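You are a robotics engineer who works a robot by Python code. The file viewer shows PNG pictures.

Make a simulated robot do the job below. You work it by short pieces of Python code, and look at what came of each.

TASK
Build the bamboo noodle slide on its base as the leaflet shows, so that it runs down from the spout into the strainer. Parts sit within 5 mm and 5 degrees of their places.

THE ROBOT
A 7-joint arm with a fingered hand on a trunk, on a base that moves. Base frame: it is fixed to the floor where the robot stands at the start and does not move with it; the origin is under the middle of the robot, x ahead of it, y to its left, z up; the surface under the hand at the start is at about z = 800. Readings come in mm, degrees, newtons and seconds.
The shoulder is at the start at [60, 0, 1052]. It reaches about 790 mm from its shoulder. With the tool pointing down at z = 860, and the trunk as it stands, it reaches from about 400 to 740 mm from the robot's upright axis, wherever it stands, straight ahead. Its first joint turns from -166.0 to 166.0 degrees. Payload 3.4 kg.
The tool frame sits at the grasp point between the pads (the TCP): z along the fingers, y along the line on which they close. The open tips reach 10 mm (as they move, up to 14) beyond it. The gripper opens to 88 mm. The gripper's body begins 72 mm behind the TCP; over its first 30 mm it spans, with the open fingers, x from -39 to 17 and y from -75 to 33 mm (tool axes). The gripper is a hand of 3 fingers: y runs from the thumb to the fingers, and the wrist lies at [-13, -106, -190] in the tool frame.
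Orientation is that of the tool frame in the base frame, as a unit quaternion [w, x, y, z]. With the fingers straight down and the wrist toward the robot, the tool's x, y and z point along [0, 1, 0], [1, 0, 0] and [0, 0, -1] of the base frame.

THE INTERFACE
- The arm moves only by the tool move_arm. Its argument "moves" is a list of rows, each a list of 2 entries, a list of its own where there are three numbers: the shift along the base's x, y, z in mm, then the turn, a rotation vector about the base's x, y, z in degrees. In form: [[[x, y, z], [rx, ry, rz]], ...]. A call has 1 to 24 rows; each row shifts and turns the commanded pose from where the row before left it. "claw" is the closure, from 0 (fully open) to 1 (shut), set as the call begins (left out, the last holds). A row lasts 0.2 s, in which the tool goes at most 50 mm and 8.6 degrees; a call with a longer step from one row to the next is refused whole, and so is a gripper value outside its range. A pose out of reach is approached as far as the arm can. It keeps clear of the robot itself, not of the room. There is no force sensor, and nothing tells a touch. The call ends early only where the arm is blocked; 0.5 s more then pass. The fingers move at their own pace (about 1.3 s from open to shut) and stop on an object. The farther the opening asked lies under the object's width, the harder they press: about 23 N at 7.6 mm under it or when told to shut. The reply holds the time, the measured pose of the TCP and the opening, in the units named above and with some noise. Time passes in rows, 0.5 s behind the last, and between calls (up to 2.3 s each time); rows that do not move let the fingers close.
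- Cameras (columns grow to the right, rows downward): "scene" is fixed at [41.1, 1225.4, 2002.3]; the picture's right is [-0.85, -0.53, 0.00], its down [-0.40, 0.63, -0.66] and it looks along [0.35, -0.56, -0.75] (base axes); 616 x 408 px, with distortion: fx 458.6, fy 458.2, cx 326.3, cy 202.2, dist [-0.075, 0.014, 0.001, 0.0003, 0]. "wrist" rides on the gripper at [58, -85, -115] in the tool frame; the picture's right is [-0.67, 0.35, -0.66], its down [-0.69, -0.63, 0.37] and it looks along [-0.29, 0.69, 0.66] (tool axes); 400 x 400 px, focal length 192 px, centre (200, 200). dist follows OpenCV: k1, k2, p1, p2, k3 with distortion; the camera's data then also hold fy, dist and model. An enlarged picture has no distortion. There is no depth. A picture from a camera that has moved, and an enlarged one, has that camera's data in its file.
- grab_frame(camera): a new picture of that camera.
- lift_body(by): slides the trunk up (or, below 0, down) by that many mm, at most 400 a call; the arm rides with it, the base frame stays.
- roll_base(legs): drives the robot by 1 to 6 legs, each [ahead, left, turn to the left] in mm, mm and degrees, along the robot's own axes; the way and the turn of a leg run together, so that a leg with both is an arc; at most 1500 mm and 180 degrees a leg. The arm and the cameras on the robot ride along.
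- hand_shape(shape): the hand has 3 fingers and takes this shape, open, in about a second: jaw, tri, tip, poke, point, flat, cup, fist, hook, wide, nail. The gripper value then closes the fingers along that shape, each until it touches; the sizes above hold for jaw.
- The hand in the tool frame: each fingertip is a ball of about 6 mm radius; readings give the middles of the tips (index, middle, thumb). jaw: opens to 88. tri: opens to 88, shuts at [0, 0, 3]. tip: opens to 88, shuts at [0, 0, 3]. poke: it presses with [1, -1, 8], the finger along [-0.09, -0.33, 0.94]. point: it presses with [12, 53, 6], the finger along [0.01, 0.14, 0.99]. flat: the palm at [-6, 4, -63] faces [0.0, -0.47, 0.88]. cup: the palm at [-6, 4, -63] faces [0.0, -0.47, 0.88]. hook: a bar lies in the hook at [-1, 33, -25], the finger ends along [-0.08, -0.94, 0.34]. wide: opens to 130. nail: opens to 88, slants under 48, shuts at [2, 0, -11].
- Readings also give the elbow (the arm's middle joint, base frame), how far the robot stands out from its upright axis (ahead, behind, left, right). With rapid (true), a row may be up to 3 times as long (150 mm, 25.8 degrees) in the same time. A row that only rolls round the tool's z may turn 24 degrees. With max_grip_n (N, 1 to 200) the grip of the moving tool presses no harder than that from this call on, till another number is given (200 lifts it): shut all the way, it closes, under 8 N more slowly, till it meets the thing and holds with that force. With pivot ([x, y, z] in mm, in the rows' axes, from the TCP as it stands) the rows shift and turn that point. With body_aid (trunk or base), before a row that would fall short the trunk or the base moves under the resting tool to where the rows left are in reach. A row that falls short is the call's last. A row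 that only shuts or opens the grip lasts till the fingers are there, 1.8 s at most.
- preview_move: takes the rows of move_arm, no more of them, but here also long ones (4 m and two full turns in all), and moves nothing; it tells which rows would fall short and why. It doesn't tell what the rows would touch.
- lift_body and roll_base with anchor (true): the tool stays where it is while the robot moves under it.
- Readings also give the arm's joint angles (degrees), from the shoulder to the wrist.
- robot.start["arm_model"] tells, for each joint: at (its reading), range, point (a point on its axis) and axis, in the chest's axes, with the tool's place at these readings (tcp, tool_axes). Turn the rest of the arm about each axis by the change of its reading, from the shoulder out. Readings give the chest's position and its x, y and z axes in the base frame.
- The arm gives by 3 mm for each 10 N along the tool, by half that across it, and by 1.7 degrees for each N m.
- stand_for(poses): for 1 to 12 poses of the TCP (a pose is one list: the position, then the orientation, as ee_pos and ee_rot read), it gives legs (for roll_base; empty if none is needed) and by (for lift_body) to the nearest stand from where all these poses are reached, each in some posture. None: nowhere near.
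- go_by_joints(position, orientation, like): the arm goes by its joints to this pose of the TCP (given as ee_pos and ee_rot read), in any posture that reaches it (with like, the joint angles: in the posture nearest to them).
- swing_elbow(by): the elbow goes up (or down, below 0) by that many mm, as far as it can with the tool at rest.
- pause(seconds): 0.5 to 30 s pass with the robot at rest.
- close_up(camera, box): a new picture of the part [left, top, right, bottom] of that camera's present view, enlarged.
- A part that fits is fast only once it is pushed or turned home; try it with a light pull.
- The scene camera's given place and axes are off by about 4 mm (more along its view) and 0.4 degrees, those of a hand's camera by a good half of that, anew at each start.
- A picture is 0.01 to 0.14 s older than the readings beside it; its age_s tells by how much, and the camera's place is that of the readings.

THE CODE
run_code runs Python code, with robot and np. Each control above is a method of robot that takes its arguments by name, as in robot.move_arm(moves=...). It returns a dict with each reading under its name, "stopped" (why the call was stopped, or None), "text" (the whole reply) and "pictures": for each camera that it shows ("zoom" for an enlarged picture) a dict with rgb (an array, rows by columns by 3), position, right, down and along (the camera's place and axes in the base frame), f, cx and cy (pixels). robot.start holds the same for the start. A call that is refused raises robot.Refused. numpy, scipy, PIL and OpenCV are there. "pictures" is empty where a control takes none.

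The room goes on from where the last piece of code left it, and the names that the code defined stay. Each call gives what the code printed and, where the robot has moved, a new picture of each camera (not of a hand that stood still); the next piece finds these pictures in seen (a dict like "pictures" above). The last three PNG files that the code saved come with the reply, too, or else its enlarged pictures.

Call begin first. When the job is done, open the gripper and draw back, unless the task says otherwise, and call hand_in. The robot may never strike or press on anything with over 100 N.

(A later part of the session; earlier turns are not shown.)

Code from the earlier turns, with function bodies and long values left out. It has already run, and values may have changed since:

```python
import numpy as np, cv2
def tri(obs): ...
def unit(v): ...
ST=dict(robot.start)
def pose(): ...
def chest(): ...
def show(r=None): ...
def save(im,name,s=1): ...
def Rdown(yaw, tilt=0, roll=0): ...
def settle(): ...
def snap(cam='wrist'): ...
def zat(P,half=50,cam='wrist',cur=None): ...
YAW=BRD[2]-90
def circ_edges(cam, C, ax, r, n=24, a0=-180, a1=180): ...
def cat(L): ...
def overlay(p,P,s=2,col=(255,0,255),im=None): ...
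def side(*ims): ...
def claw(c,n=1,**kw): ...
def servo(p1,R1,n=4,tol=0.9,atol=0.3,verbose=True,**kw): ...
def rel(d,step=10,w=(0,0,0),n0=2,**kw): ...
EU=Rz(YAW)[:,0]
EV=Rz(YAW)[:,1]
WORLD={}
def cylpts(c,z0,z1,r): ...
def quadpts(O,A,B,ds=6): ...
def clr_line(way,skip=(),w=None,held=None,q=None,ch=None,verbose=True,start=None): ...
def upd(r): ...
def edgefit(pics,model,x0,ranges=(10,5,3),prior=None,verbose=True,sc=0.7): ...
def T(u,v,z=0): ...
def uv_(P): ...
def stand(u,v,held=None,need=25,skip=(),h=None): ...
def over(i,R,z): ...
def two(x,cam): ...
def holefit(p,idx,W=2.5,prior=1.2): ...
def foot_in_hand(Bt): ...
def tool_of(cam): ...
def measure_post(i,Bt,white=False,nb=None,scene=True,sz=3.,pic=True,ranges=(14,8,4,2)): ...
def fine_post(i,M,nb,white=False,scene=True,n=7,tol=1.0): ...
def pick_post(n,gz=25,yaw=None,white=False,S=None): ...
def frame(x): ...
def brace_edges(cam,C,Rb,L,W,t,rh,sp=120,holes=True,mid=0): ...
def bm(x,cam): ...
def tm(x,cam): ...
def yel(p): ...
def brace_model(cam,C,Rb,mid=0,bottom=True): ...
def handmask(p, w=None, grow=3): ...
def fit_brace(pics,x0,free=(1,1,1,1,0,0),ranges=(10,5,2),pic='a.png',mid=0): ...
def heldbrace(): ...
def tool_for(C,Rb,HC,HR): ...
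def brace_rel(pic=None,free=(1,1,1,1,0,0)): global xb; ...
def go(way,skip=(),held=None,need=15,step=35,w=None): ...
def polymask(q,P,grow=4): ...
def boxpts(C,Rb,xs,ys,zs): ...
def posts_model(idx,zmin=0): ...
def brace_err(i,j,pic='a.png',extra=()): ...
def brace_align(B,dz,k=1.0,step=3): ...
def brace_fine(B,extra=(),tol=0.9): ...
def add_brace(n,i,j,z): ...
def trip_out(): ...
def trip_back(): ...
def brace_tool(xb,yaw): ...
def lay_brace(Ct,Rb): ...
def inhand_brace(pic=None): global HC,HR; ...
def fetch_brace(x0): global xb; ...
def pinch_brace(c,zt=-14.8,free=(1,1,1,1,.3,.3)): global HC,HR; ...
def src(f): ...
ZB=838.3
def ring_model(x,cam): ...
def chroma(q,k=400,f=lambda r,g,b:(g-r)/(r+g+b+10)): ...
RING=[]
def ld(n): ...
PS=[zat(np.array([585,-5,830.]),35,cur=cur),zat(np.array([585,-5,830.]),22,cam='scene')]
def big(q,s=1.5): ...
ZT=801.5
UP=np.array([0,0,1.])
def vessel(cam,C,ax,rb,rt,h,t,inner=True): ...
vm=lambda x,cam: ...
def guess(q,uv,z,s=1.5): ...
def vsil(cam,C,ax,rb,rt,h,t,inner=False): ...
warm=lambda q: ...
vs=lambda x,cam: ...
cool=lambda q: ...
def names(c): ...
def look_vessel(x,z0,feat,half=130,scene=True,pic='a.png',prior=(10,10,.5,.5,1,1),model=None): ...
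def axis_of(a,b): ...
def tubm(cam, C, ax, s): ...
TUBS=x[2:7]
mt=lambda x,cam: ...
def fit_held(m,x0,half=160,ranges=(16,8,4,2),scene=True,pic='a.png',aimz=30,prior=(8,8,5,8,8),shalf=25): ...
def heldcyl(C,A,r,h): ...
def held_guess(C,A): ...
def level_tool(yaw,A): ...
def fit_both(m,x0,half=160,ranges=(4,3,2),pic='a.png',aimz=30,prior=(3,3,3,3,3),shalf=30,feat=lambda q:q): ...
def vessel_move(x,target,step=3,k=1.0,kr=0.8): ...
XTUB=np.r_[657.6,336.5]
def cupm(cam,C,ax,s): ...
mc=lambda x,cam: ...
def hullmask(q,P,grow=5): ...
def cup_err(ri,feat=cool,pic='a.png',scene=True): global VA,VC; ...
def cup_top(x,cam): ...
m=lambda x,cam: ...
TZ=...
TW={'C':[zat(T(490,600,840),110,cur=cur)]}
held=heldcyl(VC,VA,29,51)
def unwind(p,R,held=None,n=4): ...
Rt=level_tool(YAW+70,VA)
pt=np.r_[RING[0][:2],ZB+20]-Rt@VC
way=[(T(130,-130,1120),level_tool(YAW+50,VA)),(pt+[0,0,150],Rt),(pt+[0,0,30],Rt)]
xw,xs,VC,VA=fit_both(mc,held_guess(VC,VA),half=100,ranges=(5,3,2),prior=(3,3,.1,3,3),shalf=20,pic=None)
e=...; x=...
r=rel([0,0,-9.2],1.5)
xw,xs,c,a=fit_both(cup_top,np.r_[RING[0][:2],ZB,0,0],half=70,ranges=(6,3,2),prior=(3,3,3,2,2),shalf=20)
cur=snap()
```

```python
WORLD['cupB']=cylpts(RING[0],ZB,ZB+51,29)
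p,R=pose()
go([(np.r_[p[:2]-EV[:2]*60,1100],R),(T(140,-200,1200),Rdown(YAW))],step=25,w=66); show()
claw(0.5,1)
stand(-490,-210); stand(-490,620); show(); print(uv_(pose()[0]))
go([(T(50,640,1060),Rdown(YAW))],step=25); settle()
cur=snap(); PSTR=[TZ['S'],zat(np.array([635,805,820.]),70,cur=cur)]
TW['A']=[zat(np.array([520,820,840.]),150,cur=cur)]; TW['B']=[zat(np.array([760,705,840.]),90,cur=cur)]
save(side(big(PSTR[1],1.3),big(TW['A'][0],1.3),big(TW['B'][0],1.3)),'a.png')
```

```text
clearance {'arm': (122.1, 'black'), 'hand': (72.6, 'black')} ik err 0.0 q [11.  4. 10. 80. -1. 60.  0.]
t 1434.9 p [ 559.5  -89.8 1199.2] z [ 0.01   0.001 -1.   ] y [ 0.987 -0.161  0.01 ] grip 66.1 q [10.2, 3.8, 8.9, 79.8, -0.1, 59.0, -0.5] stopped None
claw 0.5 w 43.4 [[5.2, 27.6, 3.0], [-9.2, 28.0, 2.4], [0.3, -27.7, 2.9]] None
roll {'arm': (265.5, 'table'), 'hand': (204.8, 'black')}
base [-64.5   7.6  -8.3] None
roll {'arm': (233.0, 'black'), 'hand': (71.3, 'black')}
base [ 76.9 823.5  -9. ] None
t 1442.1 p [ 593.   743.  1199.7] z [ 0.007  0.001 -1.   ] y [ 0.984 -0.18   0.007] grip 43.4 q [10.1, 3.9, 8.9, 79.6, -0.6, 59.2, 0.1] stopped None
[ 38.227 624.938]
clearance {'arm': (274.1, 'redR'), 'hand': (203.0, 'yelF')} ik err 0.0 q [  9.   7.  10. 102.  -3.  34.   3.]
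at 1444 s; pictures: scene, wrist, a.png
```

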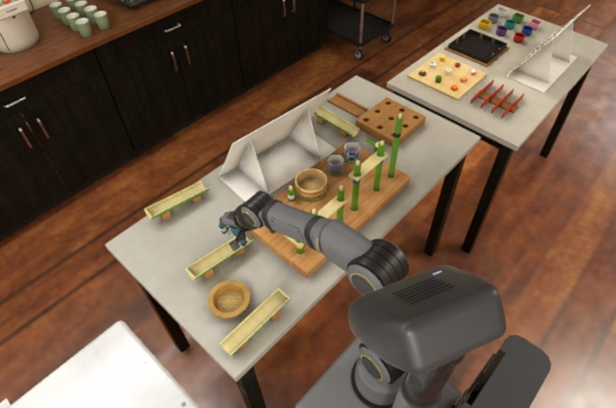

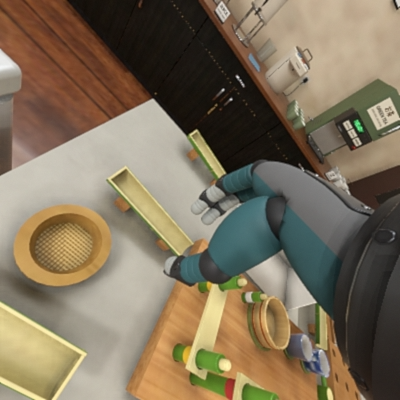

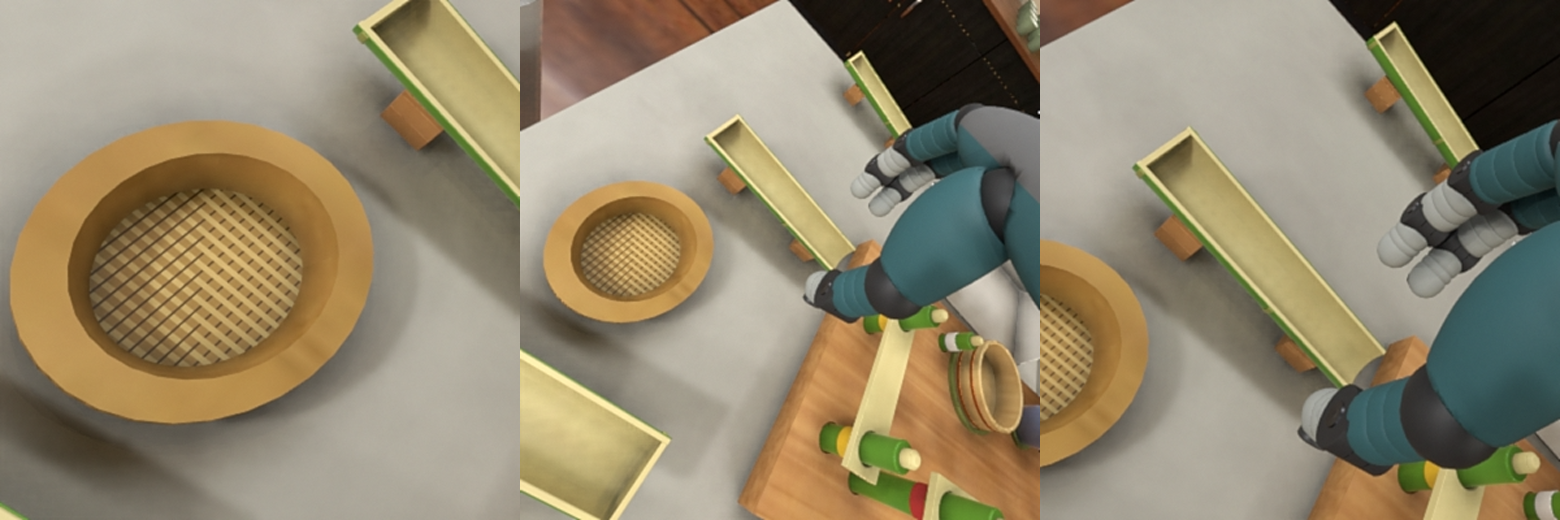

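```python
def strm(cam,C,ax,s):
    # s: ro, ri, h, t(flange), rf, zf
    ro,ri,h,t,rf,zf=s; ax=unit(ax)
    return cat([circ_edges(cam,C+ax*h,ax,ro,20,90,270),circ_edges(cam,C+ax*h,ax,ri,32),circ_edges(cam,C+ax*(h-t),ax,ro,14,-60,60),circ_edges(cam,C+ax*zf,ax,rf,16,110,250)])
g=tri([(PSTR[0],615/2,492/2),(PSTR[1],205/1.3,265/1.3)]); print(g)
m=lambda x,cam:strm(cam,np.r_[x[:2],ZT],UP,x[2:8])
x0=np.r_[g[0][:2],61,46,g[0][2]-ZT,6,39,4]
x=edgefit(PSTR,m,x0,ranges=(10,5,3,2),prior=[5,5,3,3,4,2,3,4])
save(side(*[overlay(q,m(x,q)[0],1.5) for q in PSTR]),'a.png')
```

```text
(array([618.863, 821.844, 840.794]), [1.0, 1.0])
fit [624.45 818.6   60.8   45.85  30.21   8.    37.05  -6.36] med 0.22 inl 0.92 n 163
at 1444 s; pictures: a.png
```

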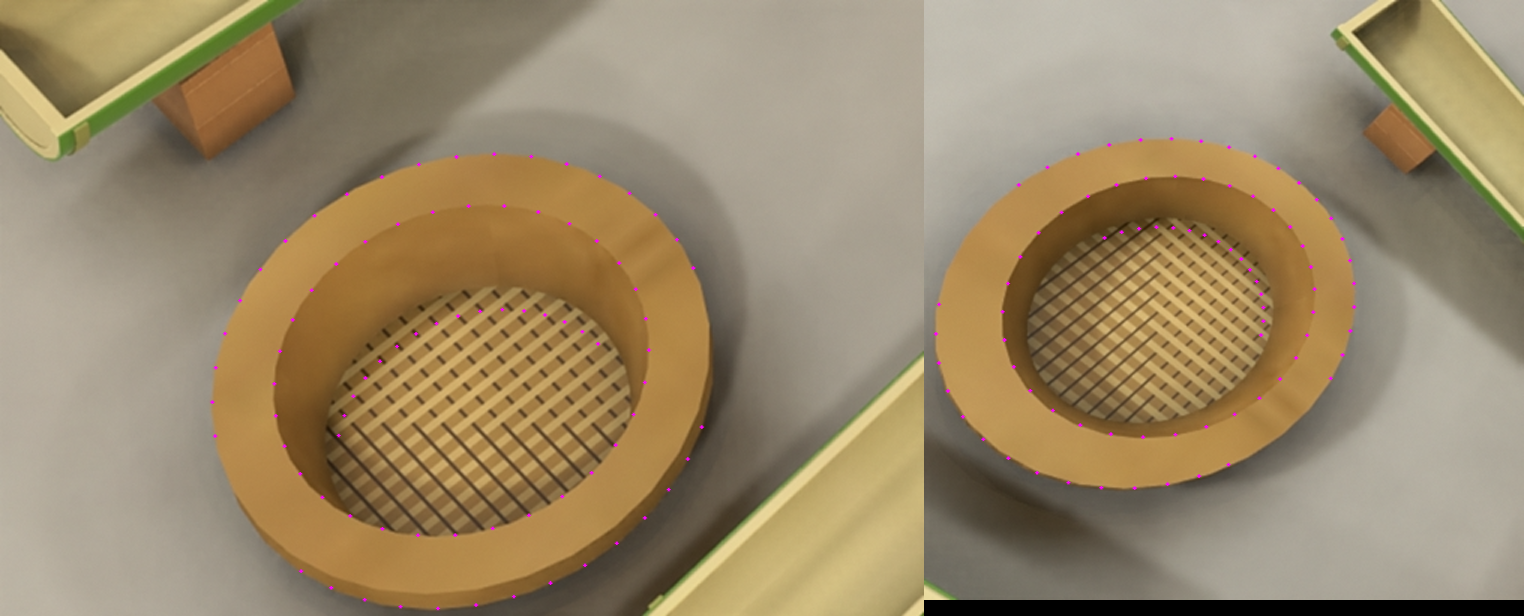

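```python
STRS=np.array([60.8,45.85,30.2,8.0]); xs_=x[:2].copy(); print(uv_(xs_))
def strm(cam,C,ax,s):
    ro,ri,h,t=s; ax=unit(ax); d=cam['position']-C; hor=np.linalg.norm(d-ax*(d@ax))
    L=[circ_edges(cam,C+ax*h,ax,ri,36)]
    if hor>ro+25: L+=[circ_edges(cam,C+ax*h,ax,ro,24,85,275),circ_edges(cam,C+ax*(h-t),ax,ro,12,-35,35)]
    else: L+=[circ_edges(cam,C+ax*h,ax,ro,36,30,330)]
    return cat(L)
mstr=lambda x,cam:strm(cam,x[:3],axis_of(x[3],x[4]),STRS)
WORLD['trA']=np.vstack([quadpts(T(-78,570,z),EU*62,EV*250,6) for z in (830,865)])
WORLD['trB']=np.vstack([quadpts(T(178,490,z),EU*62,EV*250,6) for z in (830,865)])
claw(0.6,1)
Rg=Rdown(YAW-35); Pg=np.r_[xs_,ZT+STRS[2]-2.5]+53.3*Rg[:,1]+1.0*Rg[:,0]
clr_line([(Pg+[0,0,50],Rg),(Pg,Rg)])
go([(Pg+[0,0,50],Rg)],step=20); servo(Pg+[0,0,25],Rg); settle(); show()
xw,xs,c,a=fit_both(mstr,np.r_[xs_,ZT,0,0],half=140,ranges=(8,4,2),prior=(3,3,2,.3,.3),shalf=30)
```

```text
[ 56.816 704.678]
claw 0.6 w 34.9 [[4.8, 23.2, 3.4], [-8.2, 23.3, 3.4], [-0.2, -23.0, 1.7]] None
clearance {'arm': (97.1, 'trA'), 'hand': (16.8, 'table')} ik err 0.0 q [-27.  46. -18.  93. -42.  24.  88.]
clearance {'arm': (147.3, 'trA'), 'hand': (48.9, 'trB')} ik err 0.0 q [-24.  39. -15.  93. -40.  30.  82.]
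servo err [0.19 0.37 0.6 ] [0.02 0.26 0.1 ]
t 1449.5 p [663.  781.7 853.6] z [ 0.004 -0.    -1.   ] y [ 0.712 -0.702  0.003] grip 35.7 q [-24.8, 42.1, -15.1, 93.4, -42.2, 27.1, 86.1] stopped None
fit [624.66 818.05 803.21  -0.04  -0.02] med 0.02 inl 1.00 n 49
fit [623.49 819.09 803.19   0.08  -0.04] med 0.07 inl 0.91 n 64
  in tool [ -1.13 -53.57  51.39] axis [ 0.005  0.005 -1.   ]
at 1450 s; pictures: scene, wrist, a.png
```

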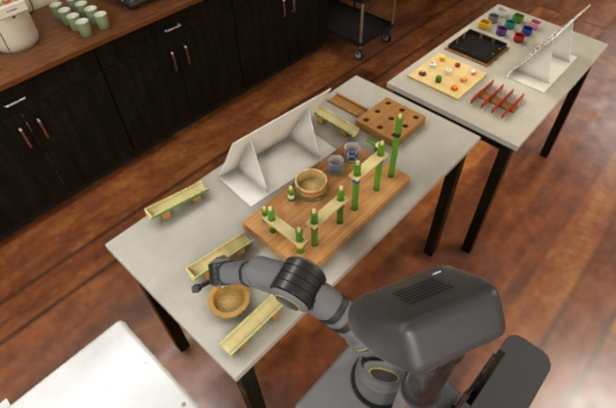

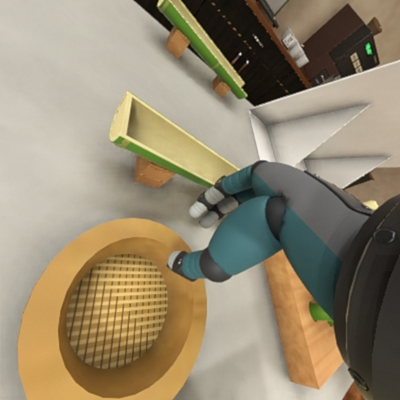

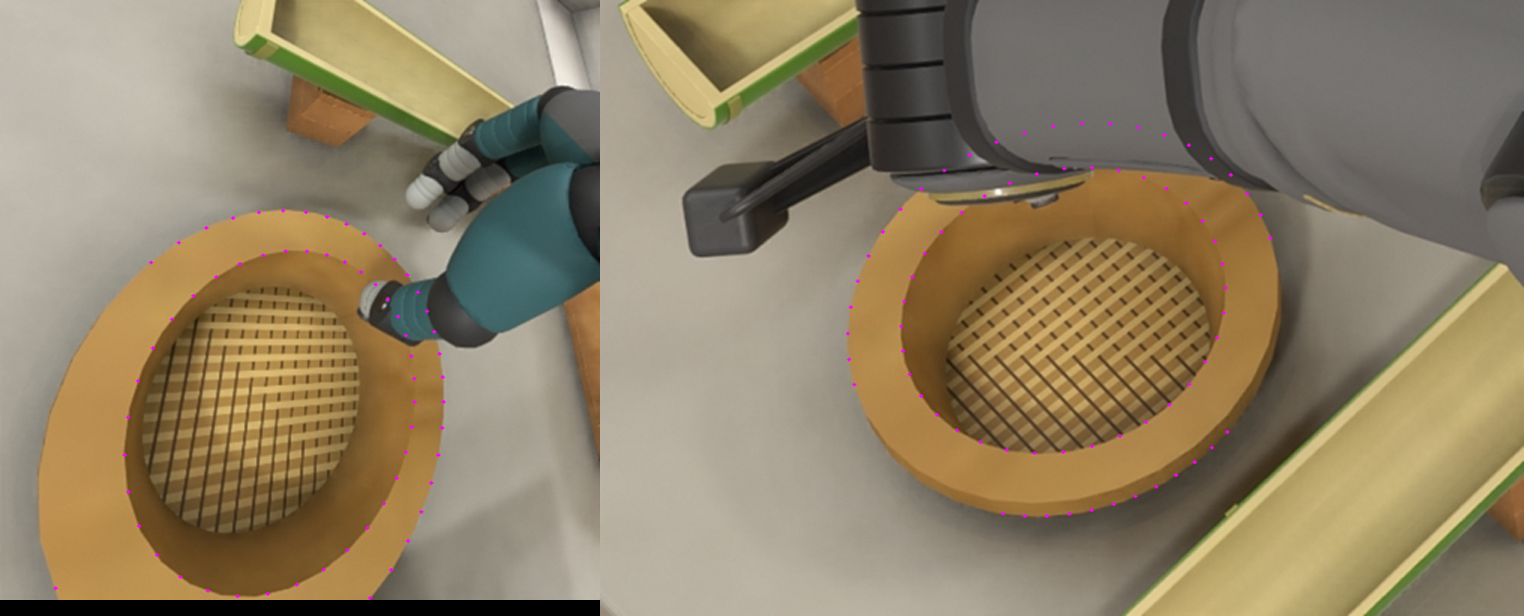

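```python
tgt=np.array([-1,-53.3,STRS[2]-2.5])
for k in range(4):
    d=c-tgt
    if k>0 and abs(d[2])<0.7 and abs(d[0])<1.5 and abs(d[1])<1.5: break
    p,R=pose(); r=rel(R@(d*[.8,.8,1]),5); assert not r['stopped']; settle()
    xw,xs,c,a=fit_both(mstr,np.r_[xw[:3],0,0],half=170,ranges=(6,3,2),prior=(3,3,2,.3,.3),shalf=30)
show(); print(ST['fingertips'])
```

```text
fit [623.48 818.27 802.35  -0.05  -0.02] med 0.02 inl 1.00 n 43
fit [624.   818.78 802.35  -0.02   0.04] med 0.10 inl 0.95 n 55
  in tool [ -1.79 -54.35  27.82] axis [ 0.002  0.002 -1.   ]
t 1451.5 p [664.6 781.9 830.7] z [ 0.004 -0.    -1.   ] y [ 0.712 -0.702  0.003] grip 35.7 q [-25.9, 45.9, -16.6, 92.5, -42.9, 24.7, 88.8] stopped None
[[5.1, 23.7, 2.5], [-8.2, 23.3, 3.4], [-0.2, -23.9, 2.1]]
at 1452 s; pictures: scene, wrist, a.png
```

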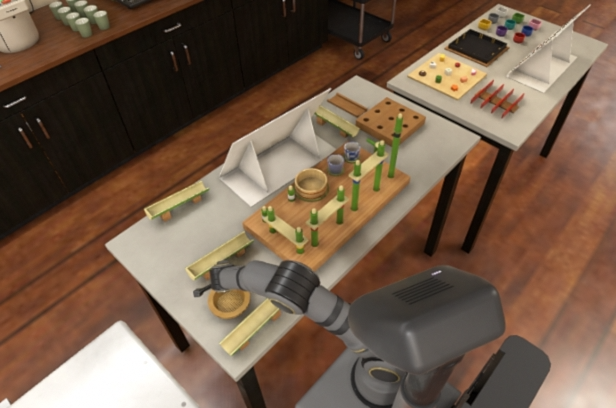

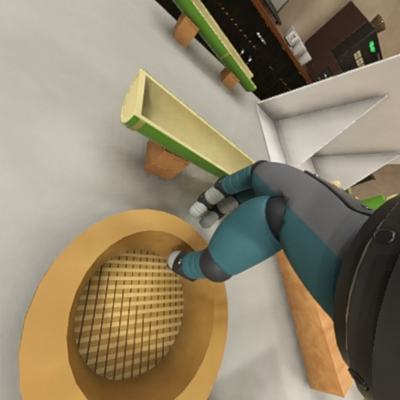

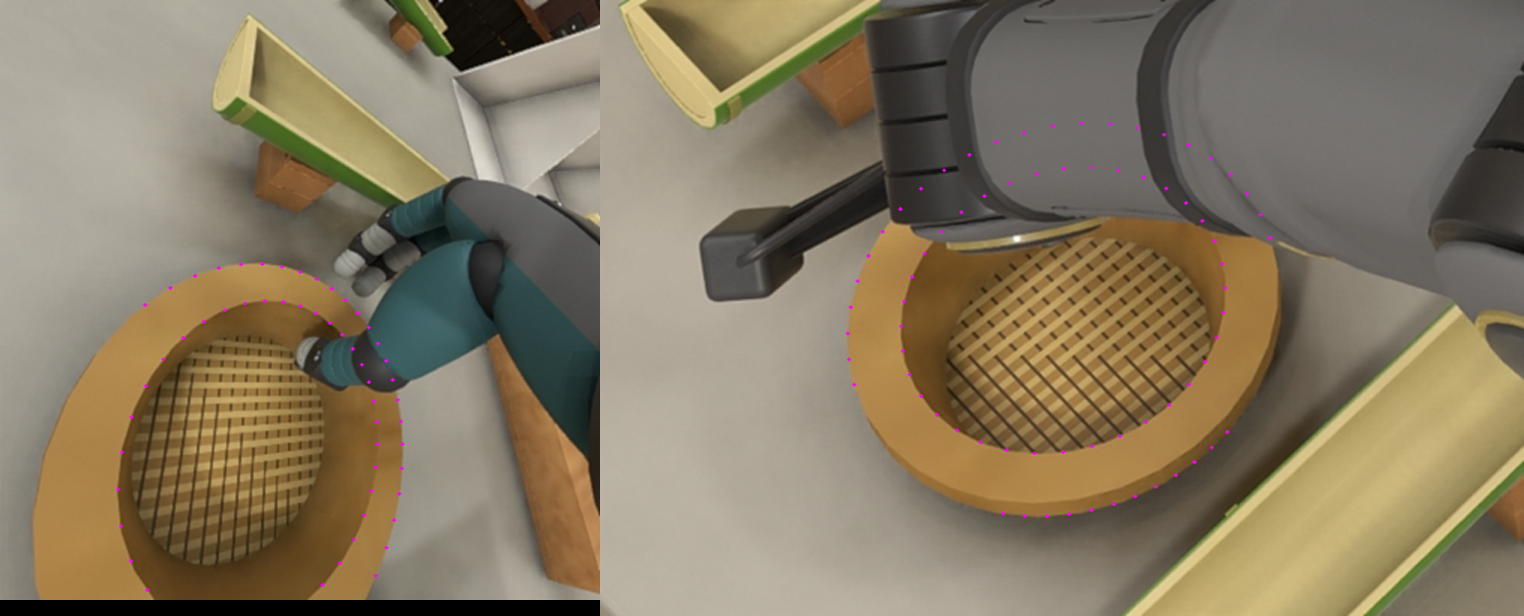

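```python
VC,VA=c,a
claw(0.8,2,max_grip_n=10); claw(1.0,3); settle()
xw,xs,c,a=fit_both(mstr,held_guess(VC,VA),half=170,ranges=(10,6,3,2),prior=(3,3,3,3,3),shalf=30,pic='b.png')
VC,VA=c,a
rel([0,0,14],3); settle(); show(); print(ST['fingertips'])
xw,xs,c,a=fit_both(mstr,held_guess(VC,VA),half=170,ranges=(10,6,3,2),prior=(3,3,3,3,3),shalf=30)
```

```text
claw 0.8 w 18.4 [[4.6, 13.8, 3.2], [-8.8, 15.2, 3.4], [0.2, -14.9, 2.1]] None
claw 1.0 w 13.6 [[4.8, 9.8, 2.0], [-8.9, 10.8, 2.6], [0.1, -12.9, 2.6]] None
fit [623.78 816.26 802.74   0.43   0.24] med 0.02 inl 1.00 n 40
fit [622.44 815.87 802.73   0.6    0.2 ] med 0.18 inl 0.94 n 52
  in tool [ -4.56 -52.75  27.17] axis [ 0.012  0.006 -1.   ]
t 1457.1 p [663.6 781.3 843.2] z [ 0.004 -0.    -1.   ] y [ 0.712 -0.702  0.003] grip 13.6 q [-25.3, 43.6, -15.9, 93.0, -42.3, 26.0, 87.0] stopped None
[[3.9, 9.9, 2.4], [-10.0, 11.2, 3.7], [0.1, -12.9, 2.6]]
fit [623.45 814.76 816.46   0.77   1.09] med 0.03 inl 1.00 n 41
fit [622.72 814.62 816.48   0.73   1.36] med 0.05 inl 0.94 n 52
  in tool [ -4.89 -52.58  27.49] axis [ 0.027 -0.002 -1.   ]
at 1457 s; pictures: scene, wrist, b.png, a.png
```

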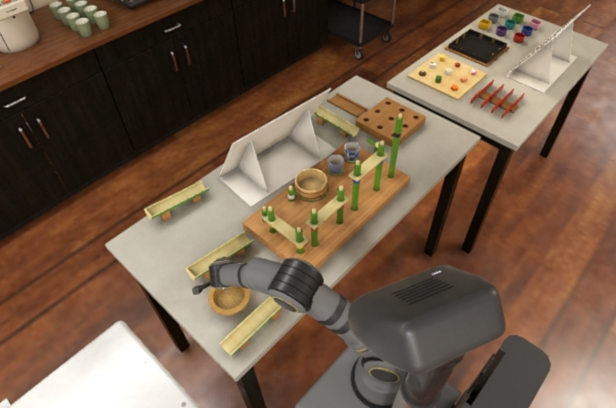

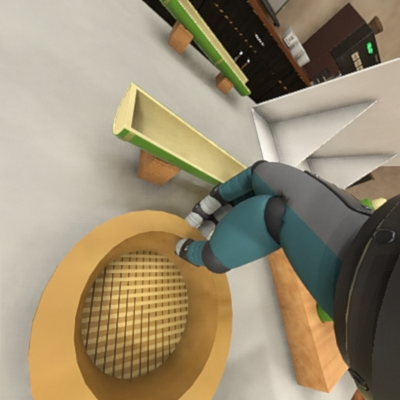

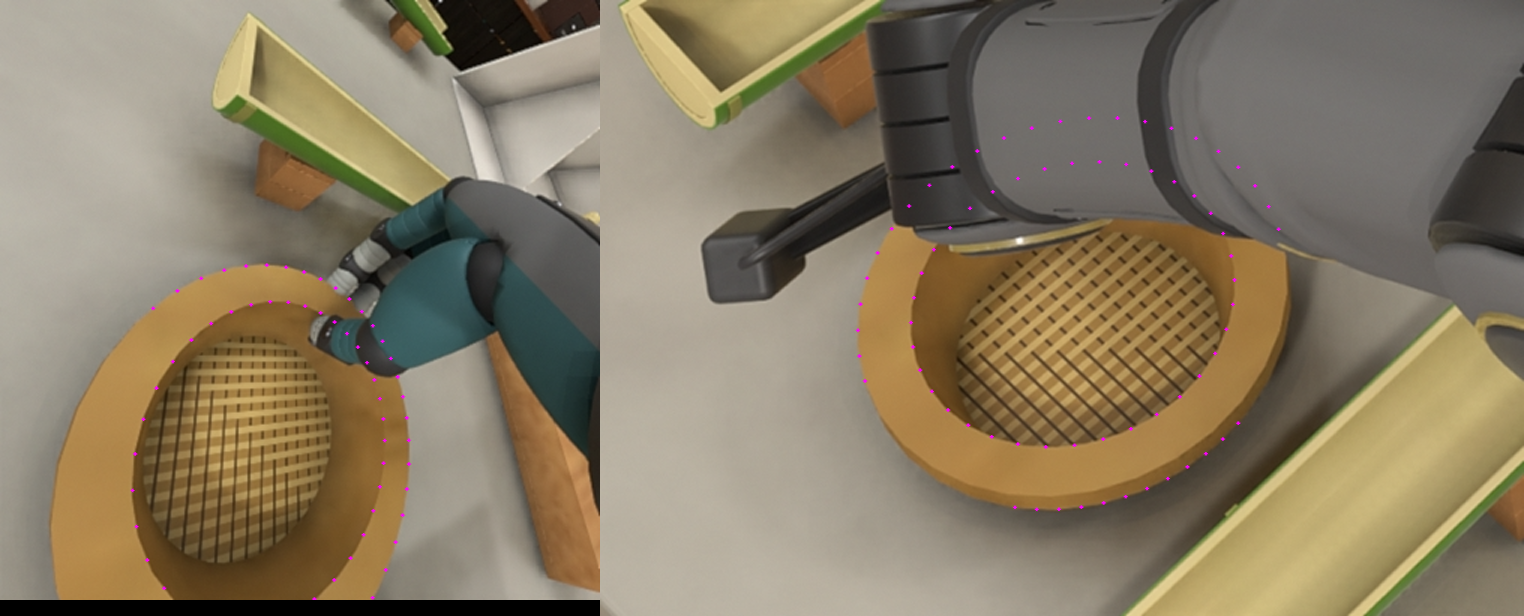

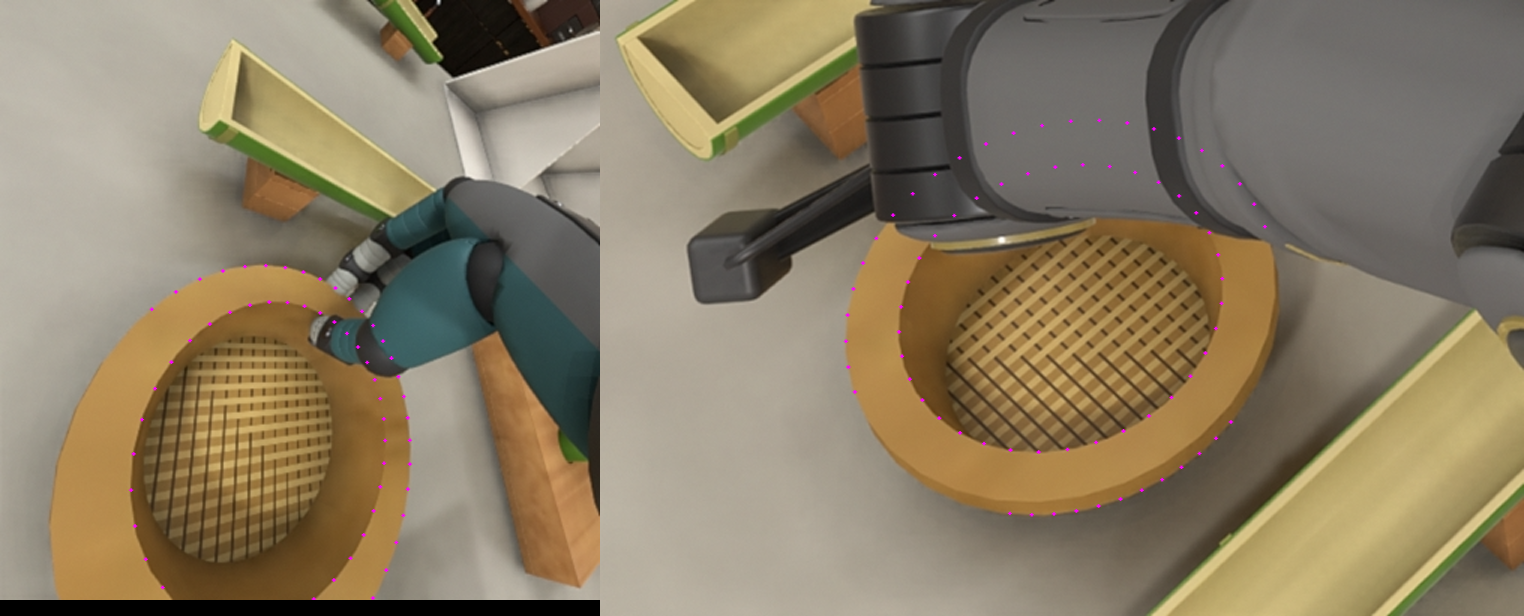

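```python
VC,VA=c,a
def heldstr(): 
    return np.vstack([heldcyl(VC+VA*22,VA,61,8.2),heldcyl(VC,VA,44,24)])
held=heldstr(); p,R=pose()
go([(p+[0,0,60],R),(T(80,620,1090),Rdown(YAW-50))],held=held,need=8,step=16); show()
upd(robot.lift_body(by=55)); print(chest()[0],pose()[0])
stand(-490,290,held); stand(-395,290,held); show()
xw,xs,VC,VA=fit_both(mstr,held_guess(VC,VA),half=170,ranges=(10,6,3,2),prior=(3,3,3,3,3),shalf=30)
```

```text
clearance {'arm': (130.7, 'trA'), 'hand': (48.4, 'trB'), 'held': (11.3, 'trA')} ik err 0.0 q [-19.  20. -13.  80. -30.  63.  68.]
t 1461.3 p [ 633.3  730.9 1090.6] z [ 0.003  0.003 -1.   ] y [ 0.506 -0.863 -0.001] grip 13.6 q [-19.0, 20.0, -13.1, 79.8, -29.6, 62.6, 67.5] stopped None
[  76.1  825.9 1117.2] [ 633.3  730.  1143.4]
roll {'arm': (265.4, 'blueR'), 'hand': (117.3, 'blueR'), 'held': (95.8, 'blueR')}
base [ 17.  503.5  -9.1] None
roll {'arm': (268.1, 'blueR'), 'hand': (120.3, 'blueR'), 'held': (100.1, 'blueR')}
base [112.  487.6  -9.2] None
t 1466.5 p [ 668.8  392.6 1143.7] z [ 0.006  0.002 -1.   ] y [ 0.507 -0.862  0.002] grip 13.6 q [-16.6, 19.9, -10.1, 79.7, -30.9, 63.0, 68.3] stopped None
fit [ 637.18  433.71 1116.66    1.8     1.51] med 0.03 inl 0.98 n 41
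fit [ 636.78  435.26 1116.6     1.68    1.57] med 0.20 inl 0.90 n 70
  in tool [ -5.95 -52.22  27.9 ] axis [ 0.042 -0.009 -0.999]
at 1466 s; pictures: scene, wrist, a.png
```

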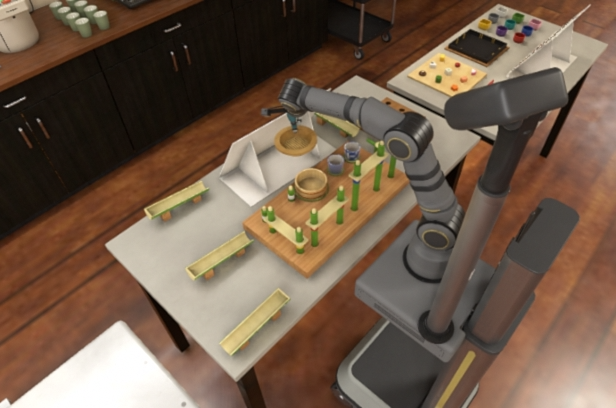

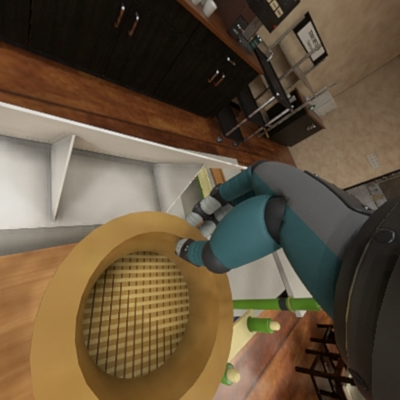

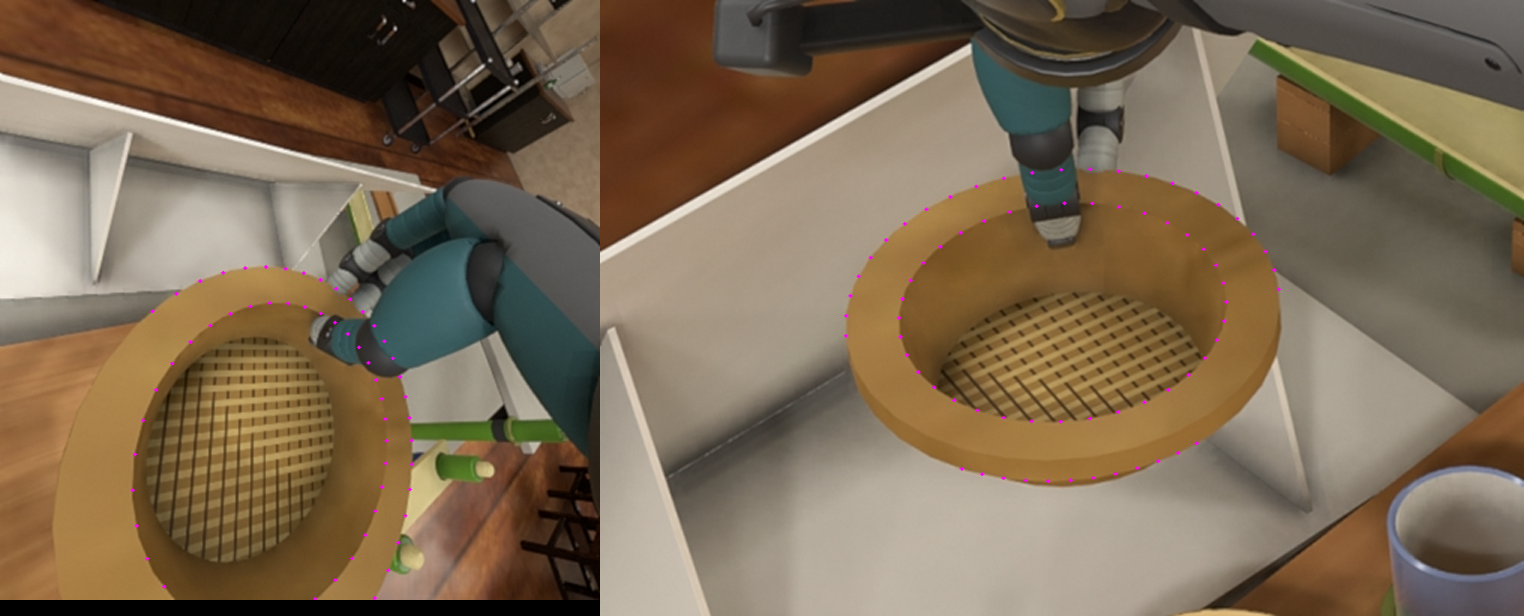

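```python
held=heldstr(); ZS=ZB+TUBS[2]-(STRS[2]-STRS[3]); print(ZS)
Rt=level_tool(YAW-65,VA); pt=np.r_[XTUB,ZS+28]-Rt@VC
go([(pt+[0,0,150],Rt),(pt+[0,0,30],Rt)],held=held,need=8,step=18)
go([(pt,Rt)],held=held,need=4,step=8); settle(); show()
xw,xs,VC,VA=fit_both(mstr,held_guess(VC,VA),half=170,ranges=(6,3,2),prior=(3,3,3,3,3),shalf=30)
print('err',xw[:2]-XTUB,xs[:2]-XTUB,xw[2]-ZS)
```

```text
860.537313994382
clearance {'arm': (107.9, 'blueR'), 'hand': (54.6, 'tub'), 'held': (35.8, 'whiteL')} ik err 0.0 q [-10.  42. -18.  86. -32.  39.  88.]
clearance {'arm': (92.3, 'blueR'), 'hand': (25.3, 'tub'), 'held': (14.5, 'tub')} ik err 0.0 q [-11.  46. -19.  86. -32.  36.  90.]
t 1472.0 p [677.8 285.8 914.5] z [ 0.038  0.019 -0.999] y [ 0.266 -0.964 -0.009] grip 13.6 q [-11.0, 46.4, -19.1, 85.0, -31.7, 36.2, 89.6] stopped None
fit [659.24 335.4  887.4   -0.21   0.15] med 0.03 inl 1.00 n 40
fit [658.72 335.73 887.4   -0.19   0.17] med 0.04 inl 1.00 n 71
  in tool [ -6.04 -52.06  27.79] axis [ 0.039 -0.012 -0.999]
err [ 1.64  -1.099] [ 1.116 -0.769] 26.864479643082745
at 1472 s; pictures: scene, wrist, a.png
```

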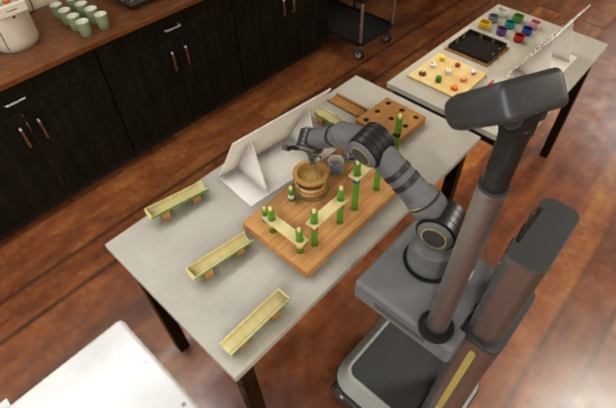

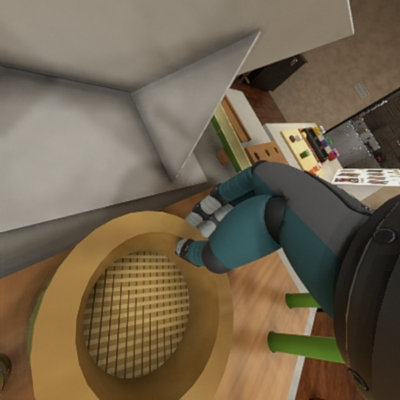

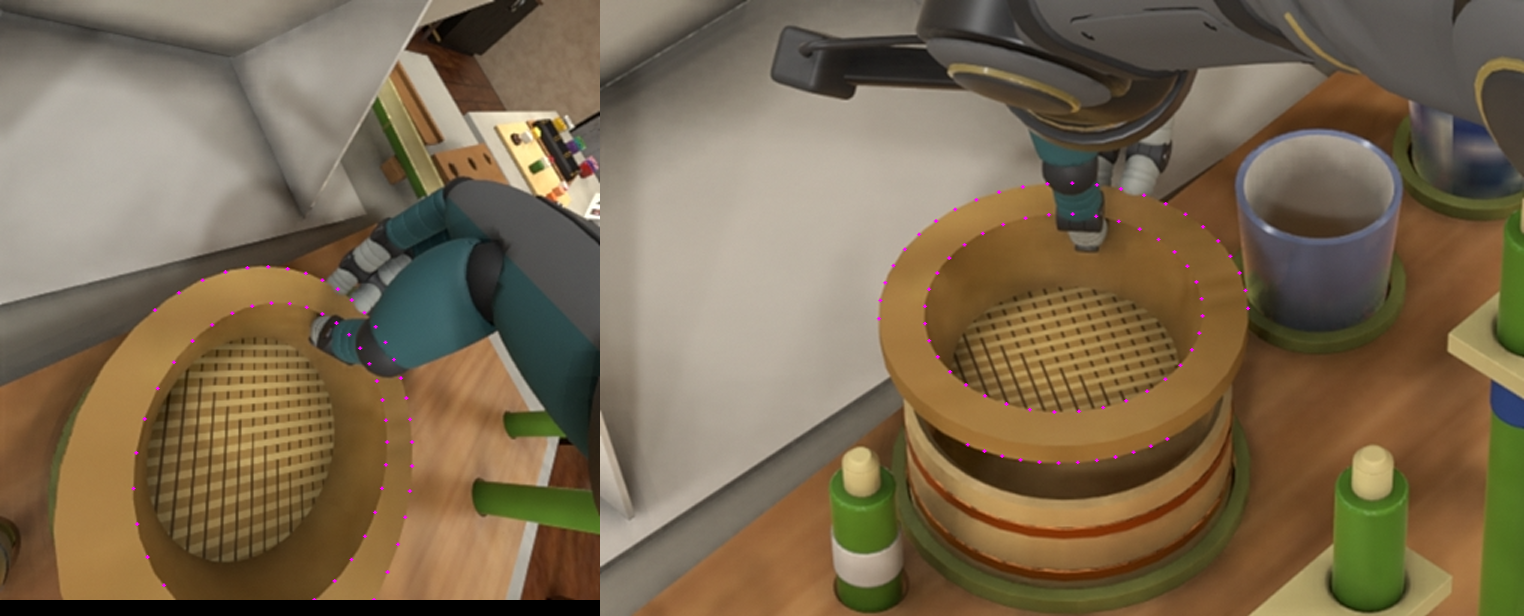

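```python
for dz in (9,5,1):
    vessel_move((xw+xs)/2,np.r_[XTUB,ZS+dz],k=0.7,step=2.5)
    xw,xs,c,a=fit_both(mstr,held_guess(VC,VA),half=170,ranges=(6,3,2),prior=(3,3,3,3,3),shalf=30)
    print('err',xw[:2]-XTUB,xs[:2]-XTUB,xw[2]-ZS, ST['grip_width'])
    assert np.linalg.norm(c-VC)<2
    VC,VA=c,a
```

```text
fit [657.47 337.02 870.87  -0.21   0.18] med 0.03 inl 1.00 n 40
fit [656.9  337.39 870.85  -0.15   0.16] med 0.12 inl 0.93 n 68
  in tool [ -6.07 -52.03  27.82] axis [ 0.039 -0.014 -0.999]
err [-0.127  0.517] [-0.704  0.888] 10.332714385130998 13.6
fit [658.48 336.61 865.57  -0.23   0.12] med 0.03 inl 1.00 n 39
fit [657.26 337.45 865.54  -0.12   0.05] med 0.05 inl 1.00 n 69
  in tool [ -6.01 -52.1   27.76] axis [ 0.038 -0.011 -0.999]
err [0.88  0.111] [-0.34   0.948] 5.03092732653181 13.6
fit [657.11 335.74 861.64  -0.2    0.04] med 0.03 inl 1.00 n 40
fit [656.92 335.72 861.63  -0.07  -0.05] med 0.06 inl 0.97 n 70
  in tool [ -6.14 -52.15  27.62] axis [ 0.039 -0.01  -0.999]
err [-0.491 -0.758] [-0.676 -0.778] 1.1075505395509708 13.6
at 1478 s; pictures: scene, wrist, a.png
```

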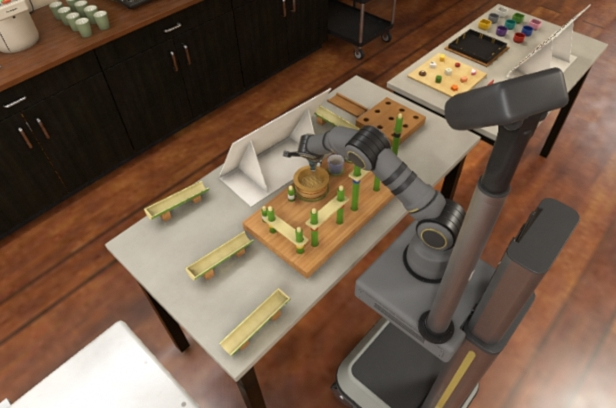

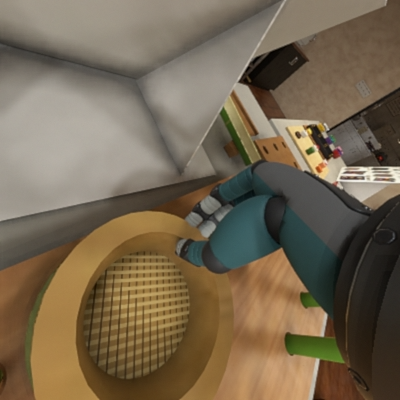

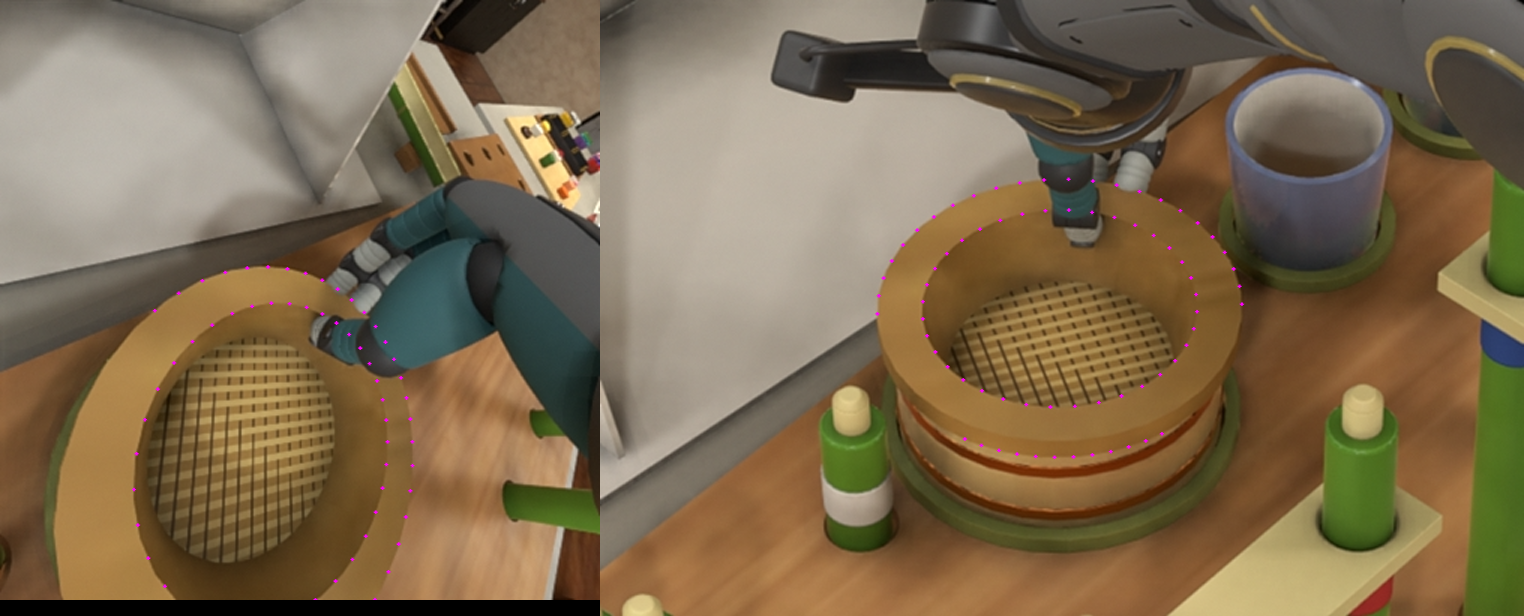

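```python
rel([0.3,0.5,-1.2],1); claw(0.64,3); rel([0,0,30],6); rel([0,0,100],20); settle()
xw,xs,c,a=fit_both(mstr,np.r_[XTUB,ZS,0,0],half=100,ranges=(6,3,2),prior=(3,3,3,3,3),shalf=30)
print('err',xw[:2]-XTUB,xs[:2]-XTUB,xw[2]-ZS)
WORLD['strainer']=np.vstack([cylpts(XTUB,ZS+22,ZS+30.2,61),cylpts(XTUB,ZS+29,ZS+30.2,48)])
```

```text
claw 0.64 w 31.7 [[4.9, 20.7, 2.5], [-10.8, 22.2, 3.1], [-0.1, -21.8, 2.4]] None
fit [657.38 335.08 861.96  -0.27  -0.14] med 0.05 inl 1.00 n 70
fit [655.67 336.11 861.94  -0.13  -0.01] med 0.03 inl 0.96 n 70
  in tool [-11.81 -50.13 154.41] axis [ 0.036 -0.008 -0.999]
err [-0.224 -1.415] [-1.926 -0.385] 1.427500706113733
at 1484 s; pictures: scene, wrist, a.png
```

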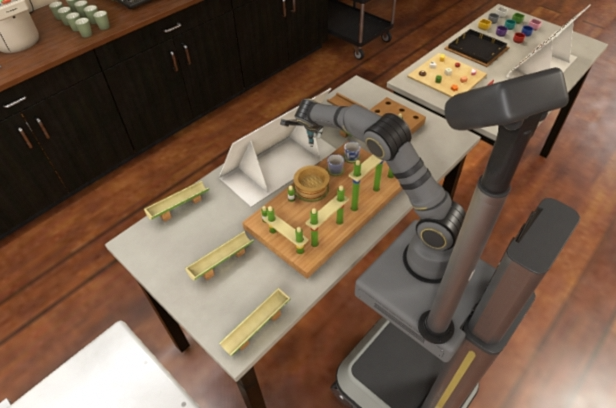

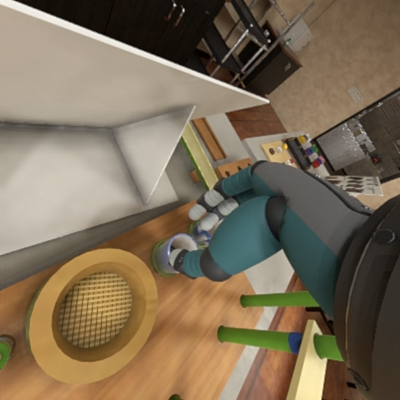

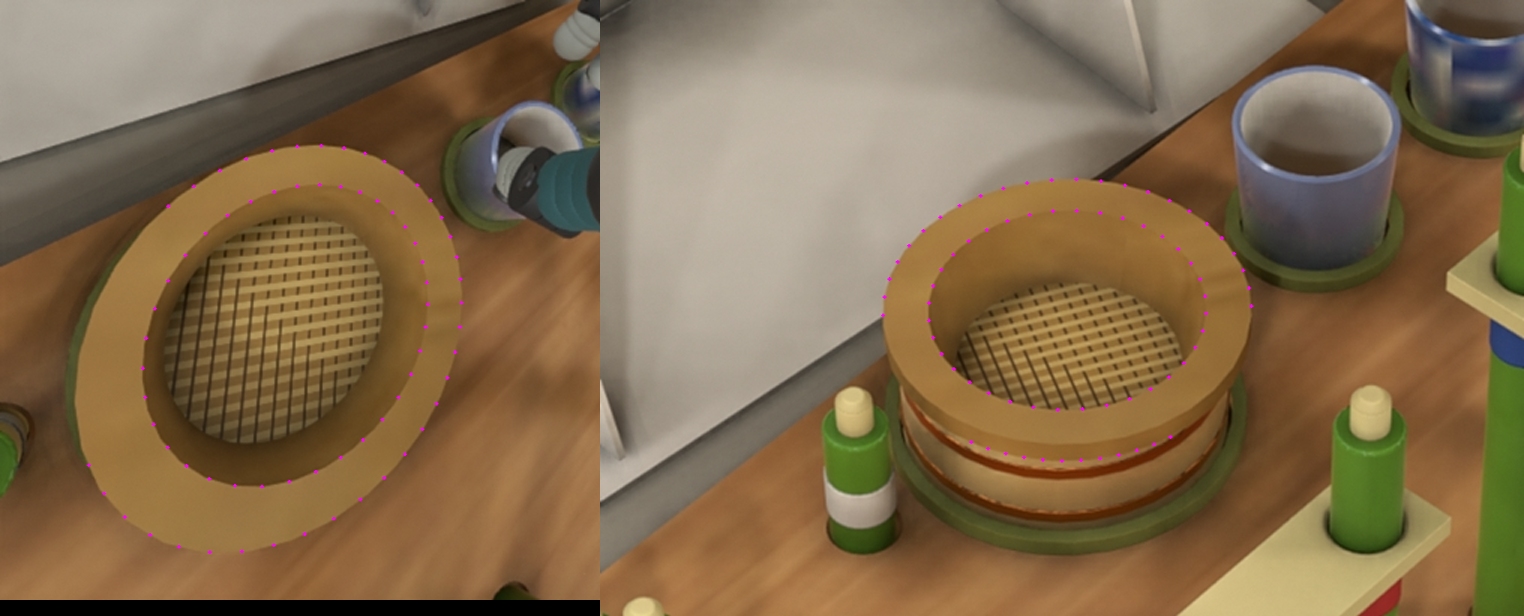

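```python
p,R=pose()
go([(np.r_[p[:2],1120],R),(T(150,300,1170),Rdown(YAW))],step=25); show()
upd(robot.swing_elbow(by=100))
stand(-400,600); upd(robot.lift_body(by=-70)); show()
go([(T(190,570,980),Rdown(YAW))],step=25); settle(); show()
cur=snap(); TW['B'].append(zat(T(210,615,835),150,cur=cur))
save(side(big(TW['B'][-1],1.9),big(TZ['B'],1.3)),'a.png')
```

```text
clearance {'arm': (165.8, 'blueR'), 'hand': (84.8, 'leaflet')} ik err 0.0 q [-0.  7. -2. 92.  1. 45. -2.]
t 1488.8 p [ 652.5  404.3 1170.7] z [-0.    -0.006 -1.   ] y [ 0.987 -0.161  0.   ] grip 31.8 q [0.8, 7.5, -0.6, 90.6, 1.0, 44.9, -1.8] stopped None
roll {'arm': (264.8, 'blueR'), 'hand': (168.8, 'leaflet')}
base [152.1 790.9  -8.8] None
t 1493.0 p [ 696.6  709.2 1100.7] z [-0.    -0.006 -1.   ] y [ 0.987 -0.159  0.   ] grip 31.8 q [0.7, 7.6, -0.8, 90.6, 1.1, 44.8, -1.9] stopped None
clearance {'arm': (175.1, 'redR'), 'hand': (105.5, 'trB')} ik err 0.0 q [  7.  23.   1.  93.   7.  27. -11.]
t 1495.2 p [733.6 663.5 980.7] z [ 0.003  0.003 -1.   ] y [ 0.987 -0.163  0.003] grip 31.8 q [6.8, 22.7, 0.2, 93.0, 8.0, 27.6, -11.9] stopped None
at 1495 s; pictures: scene, wrist, a.png
```

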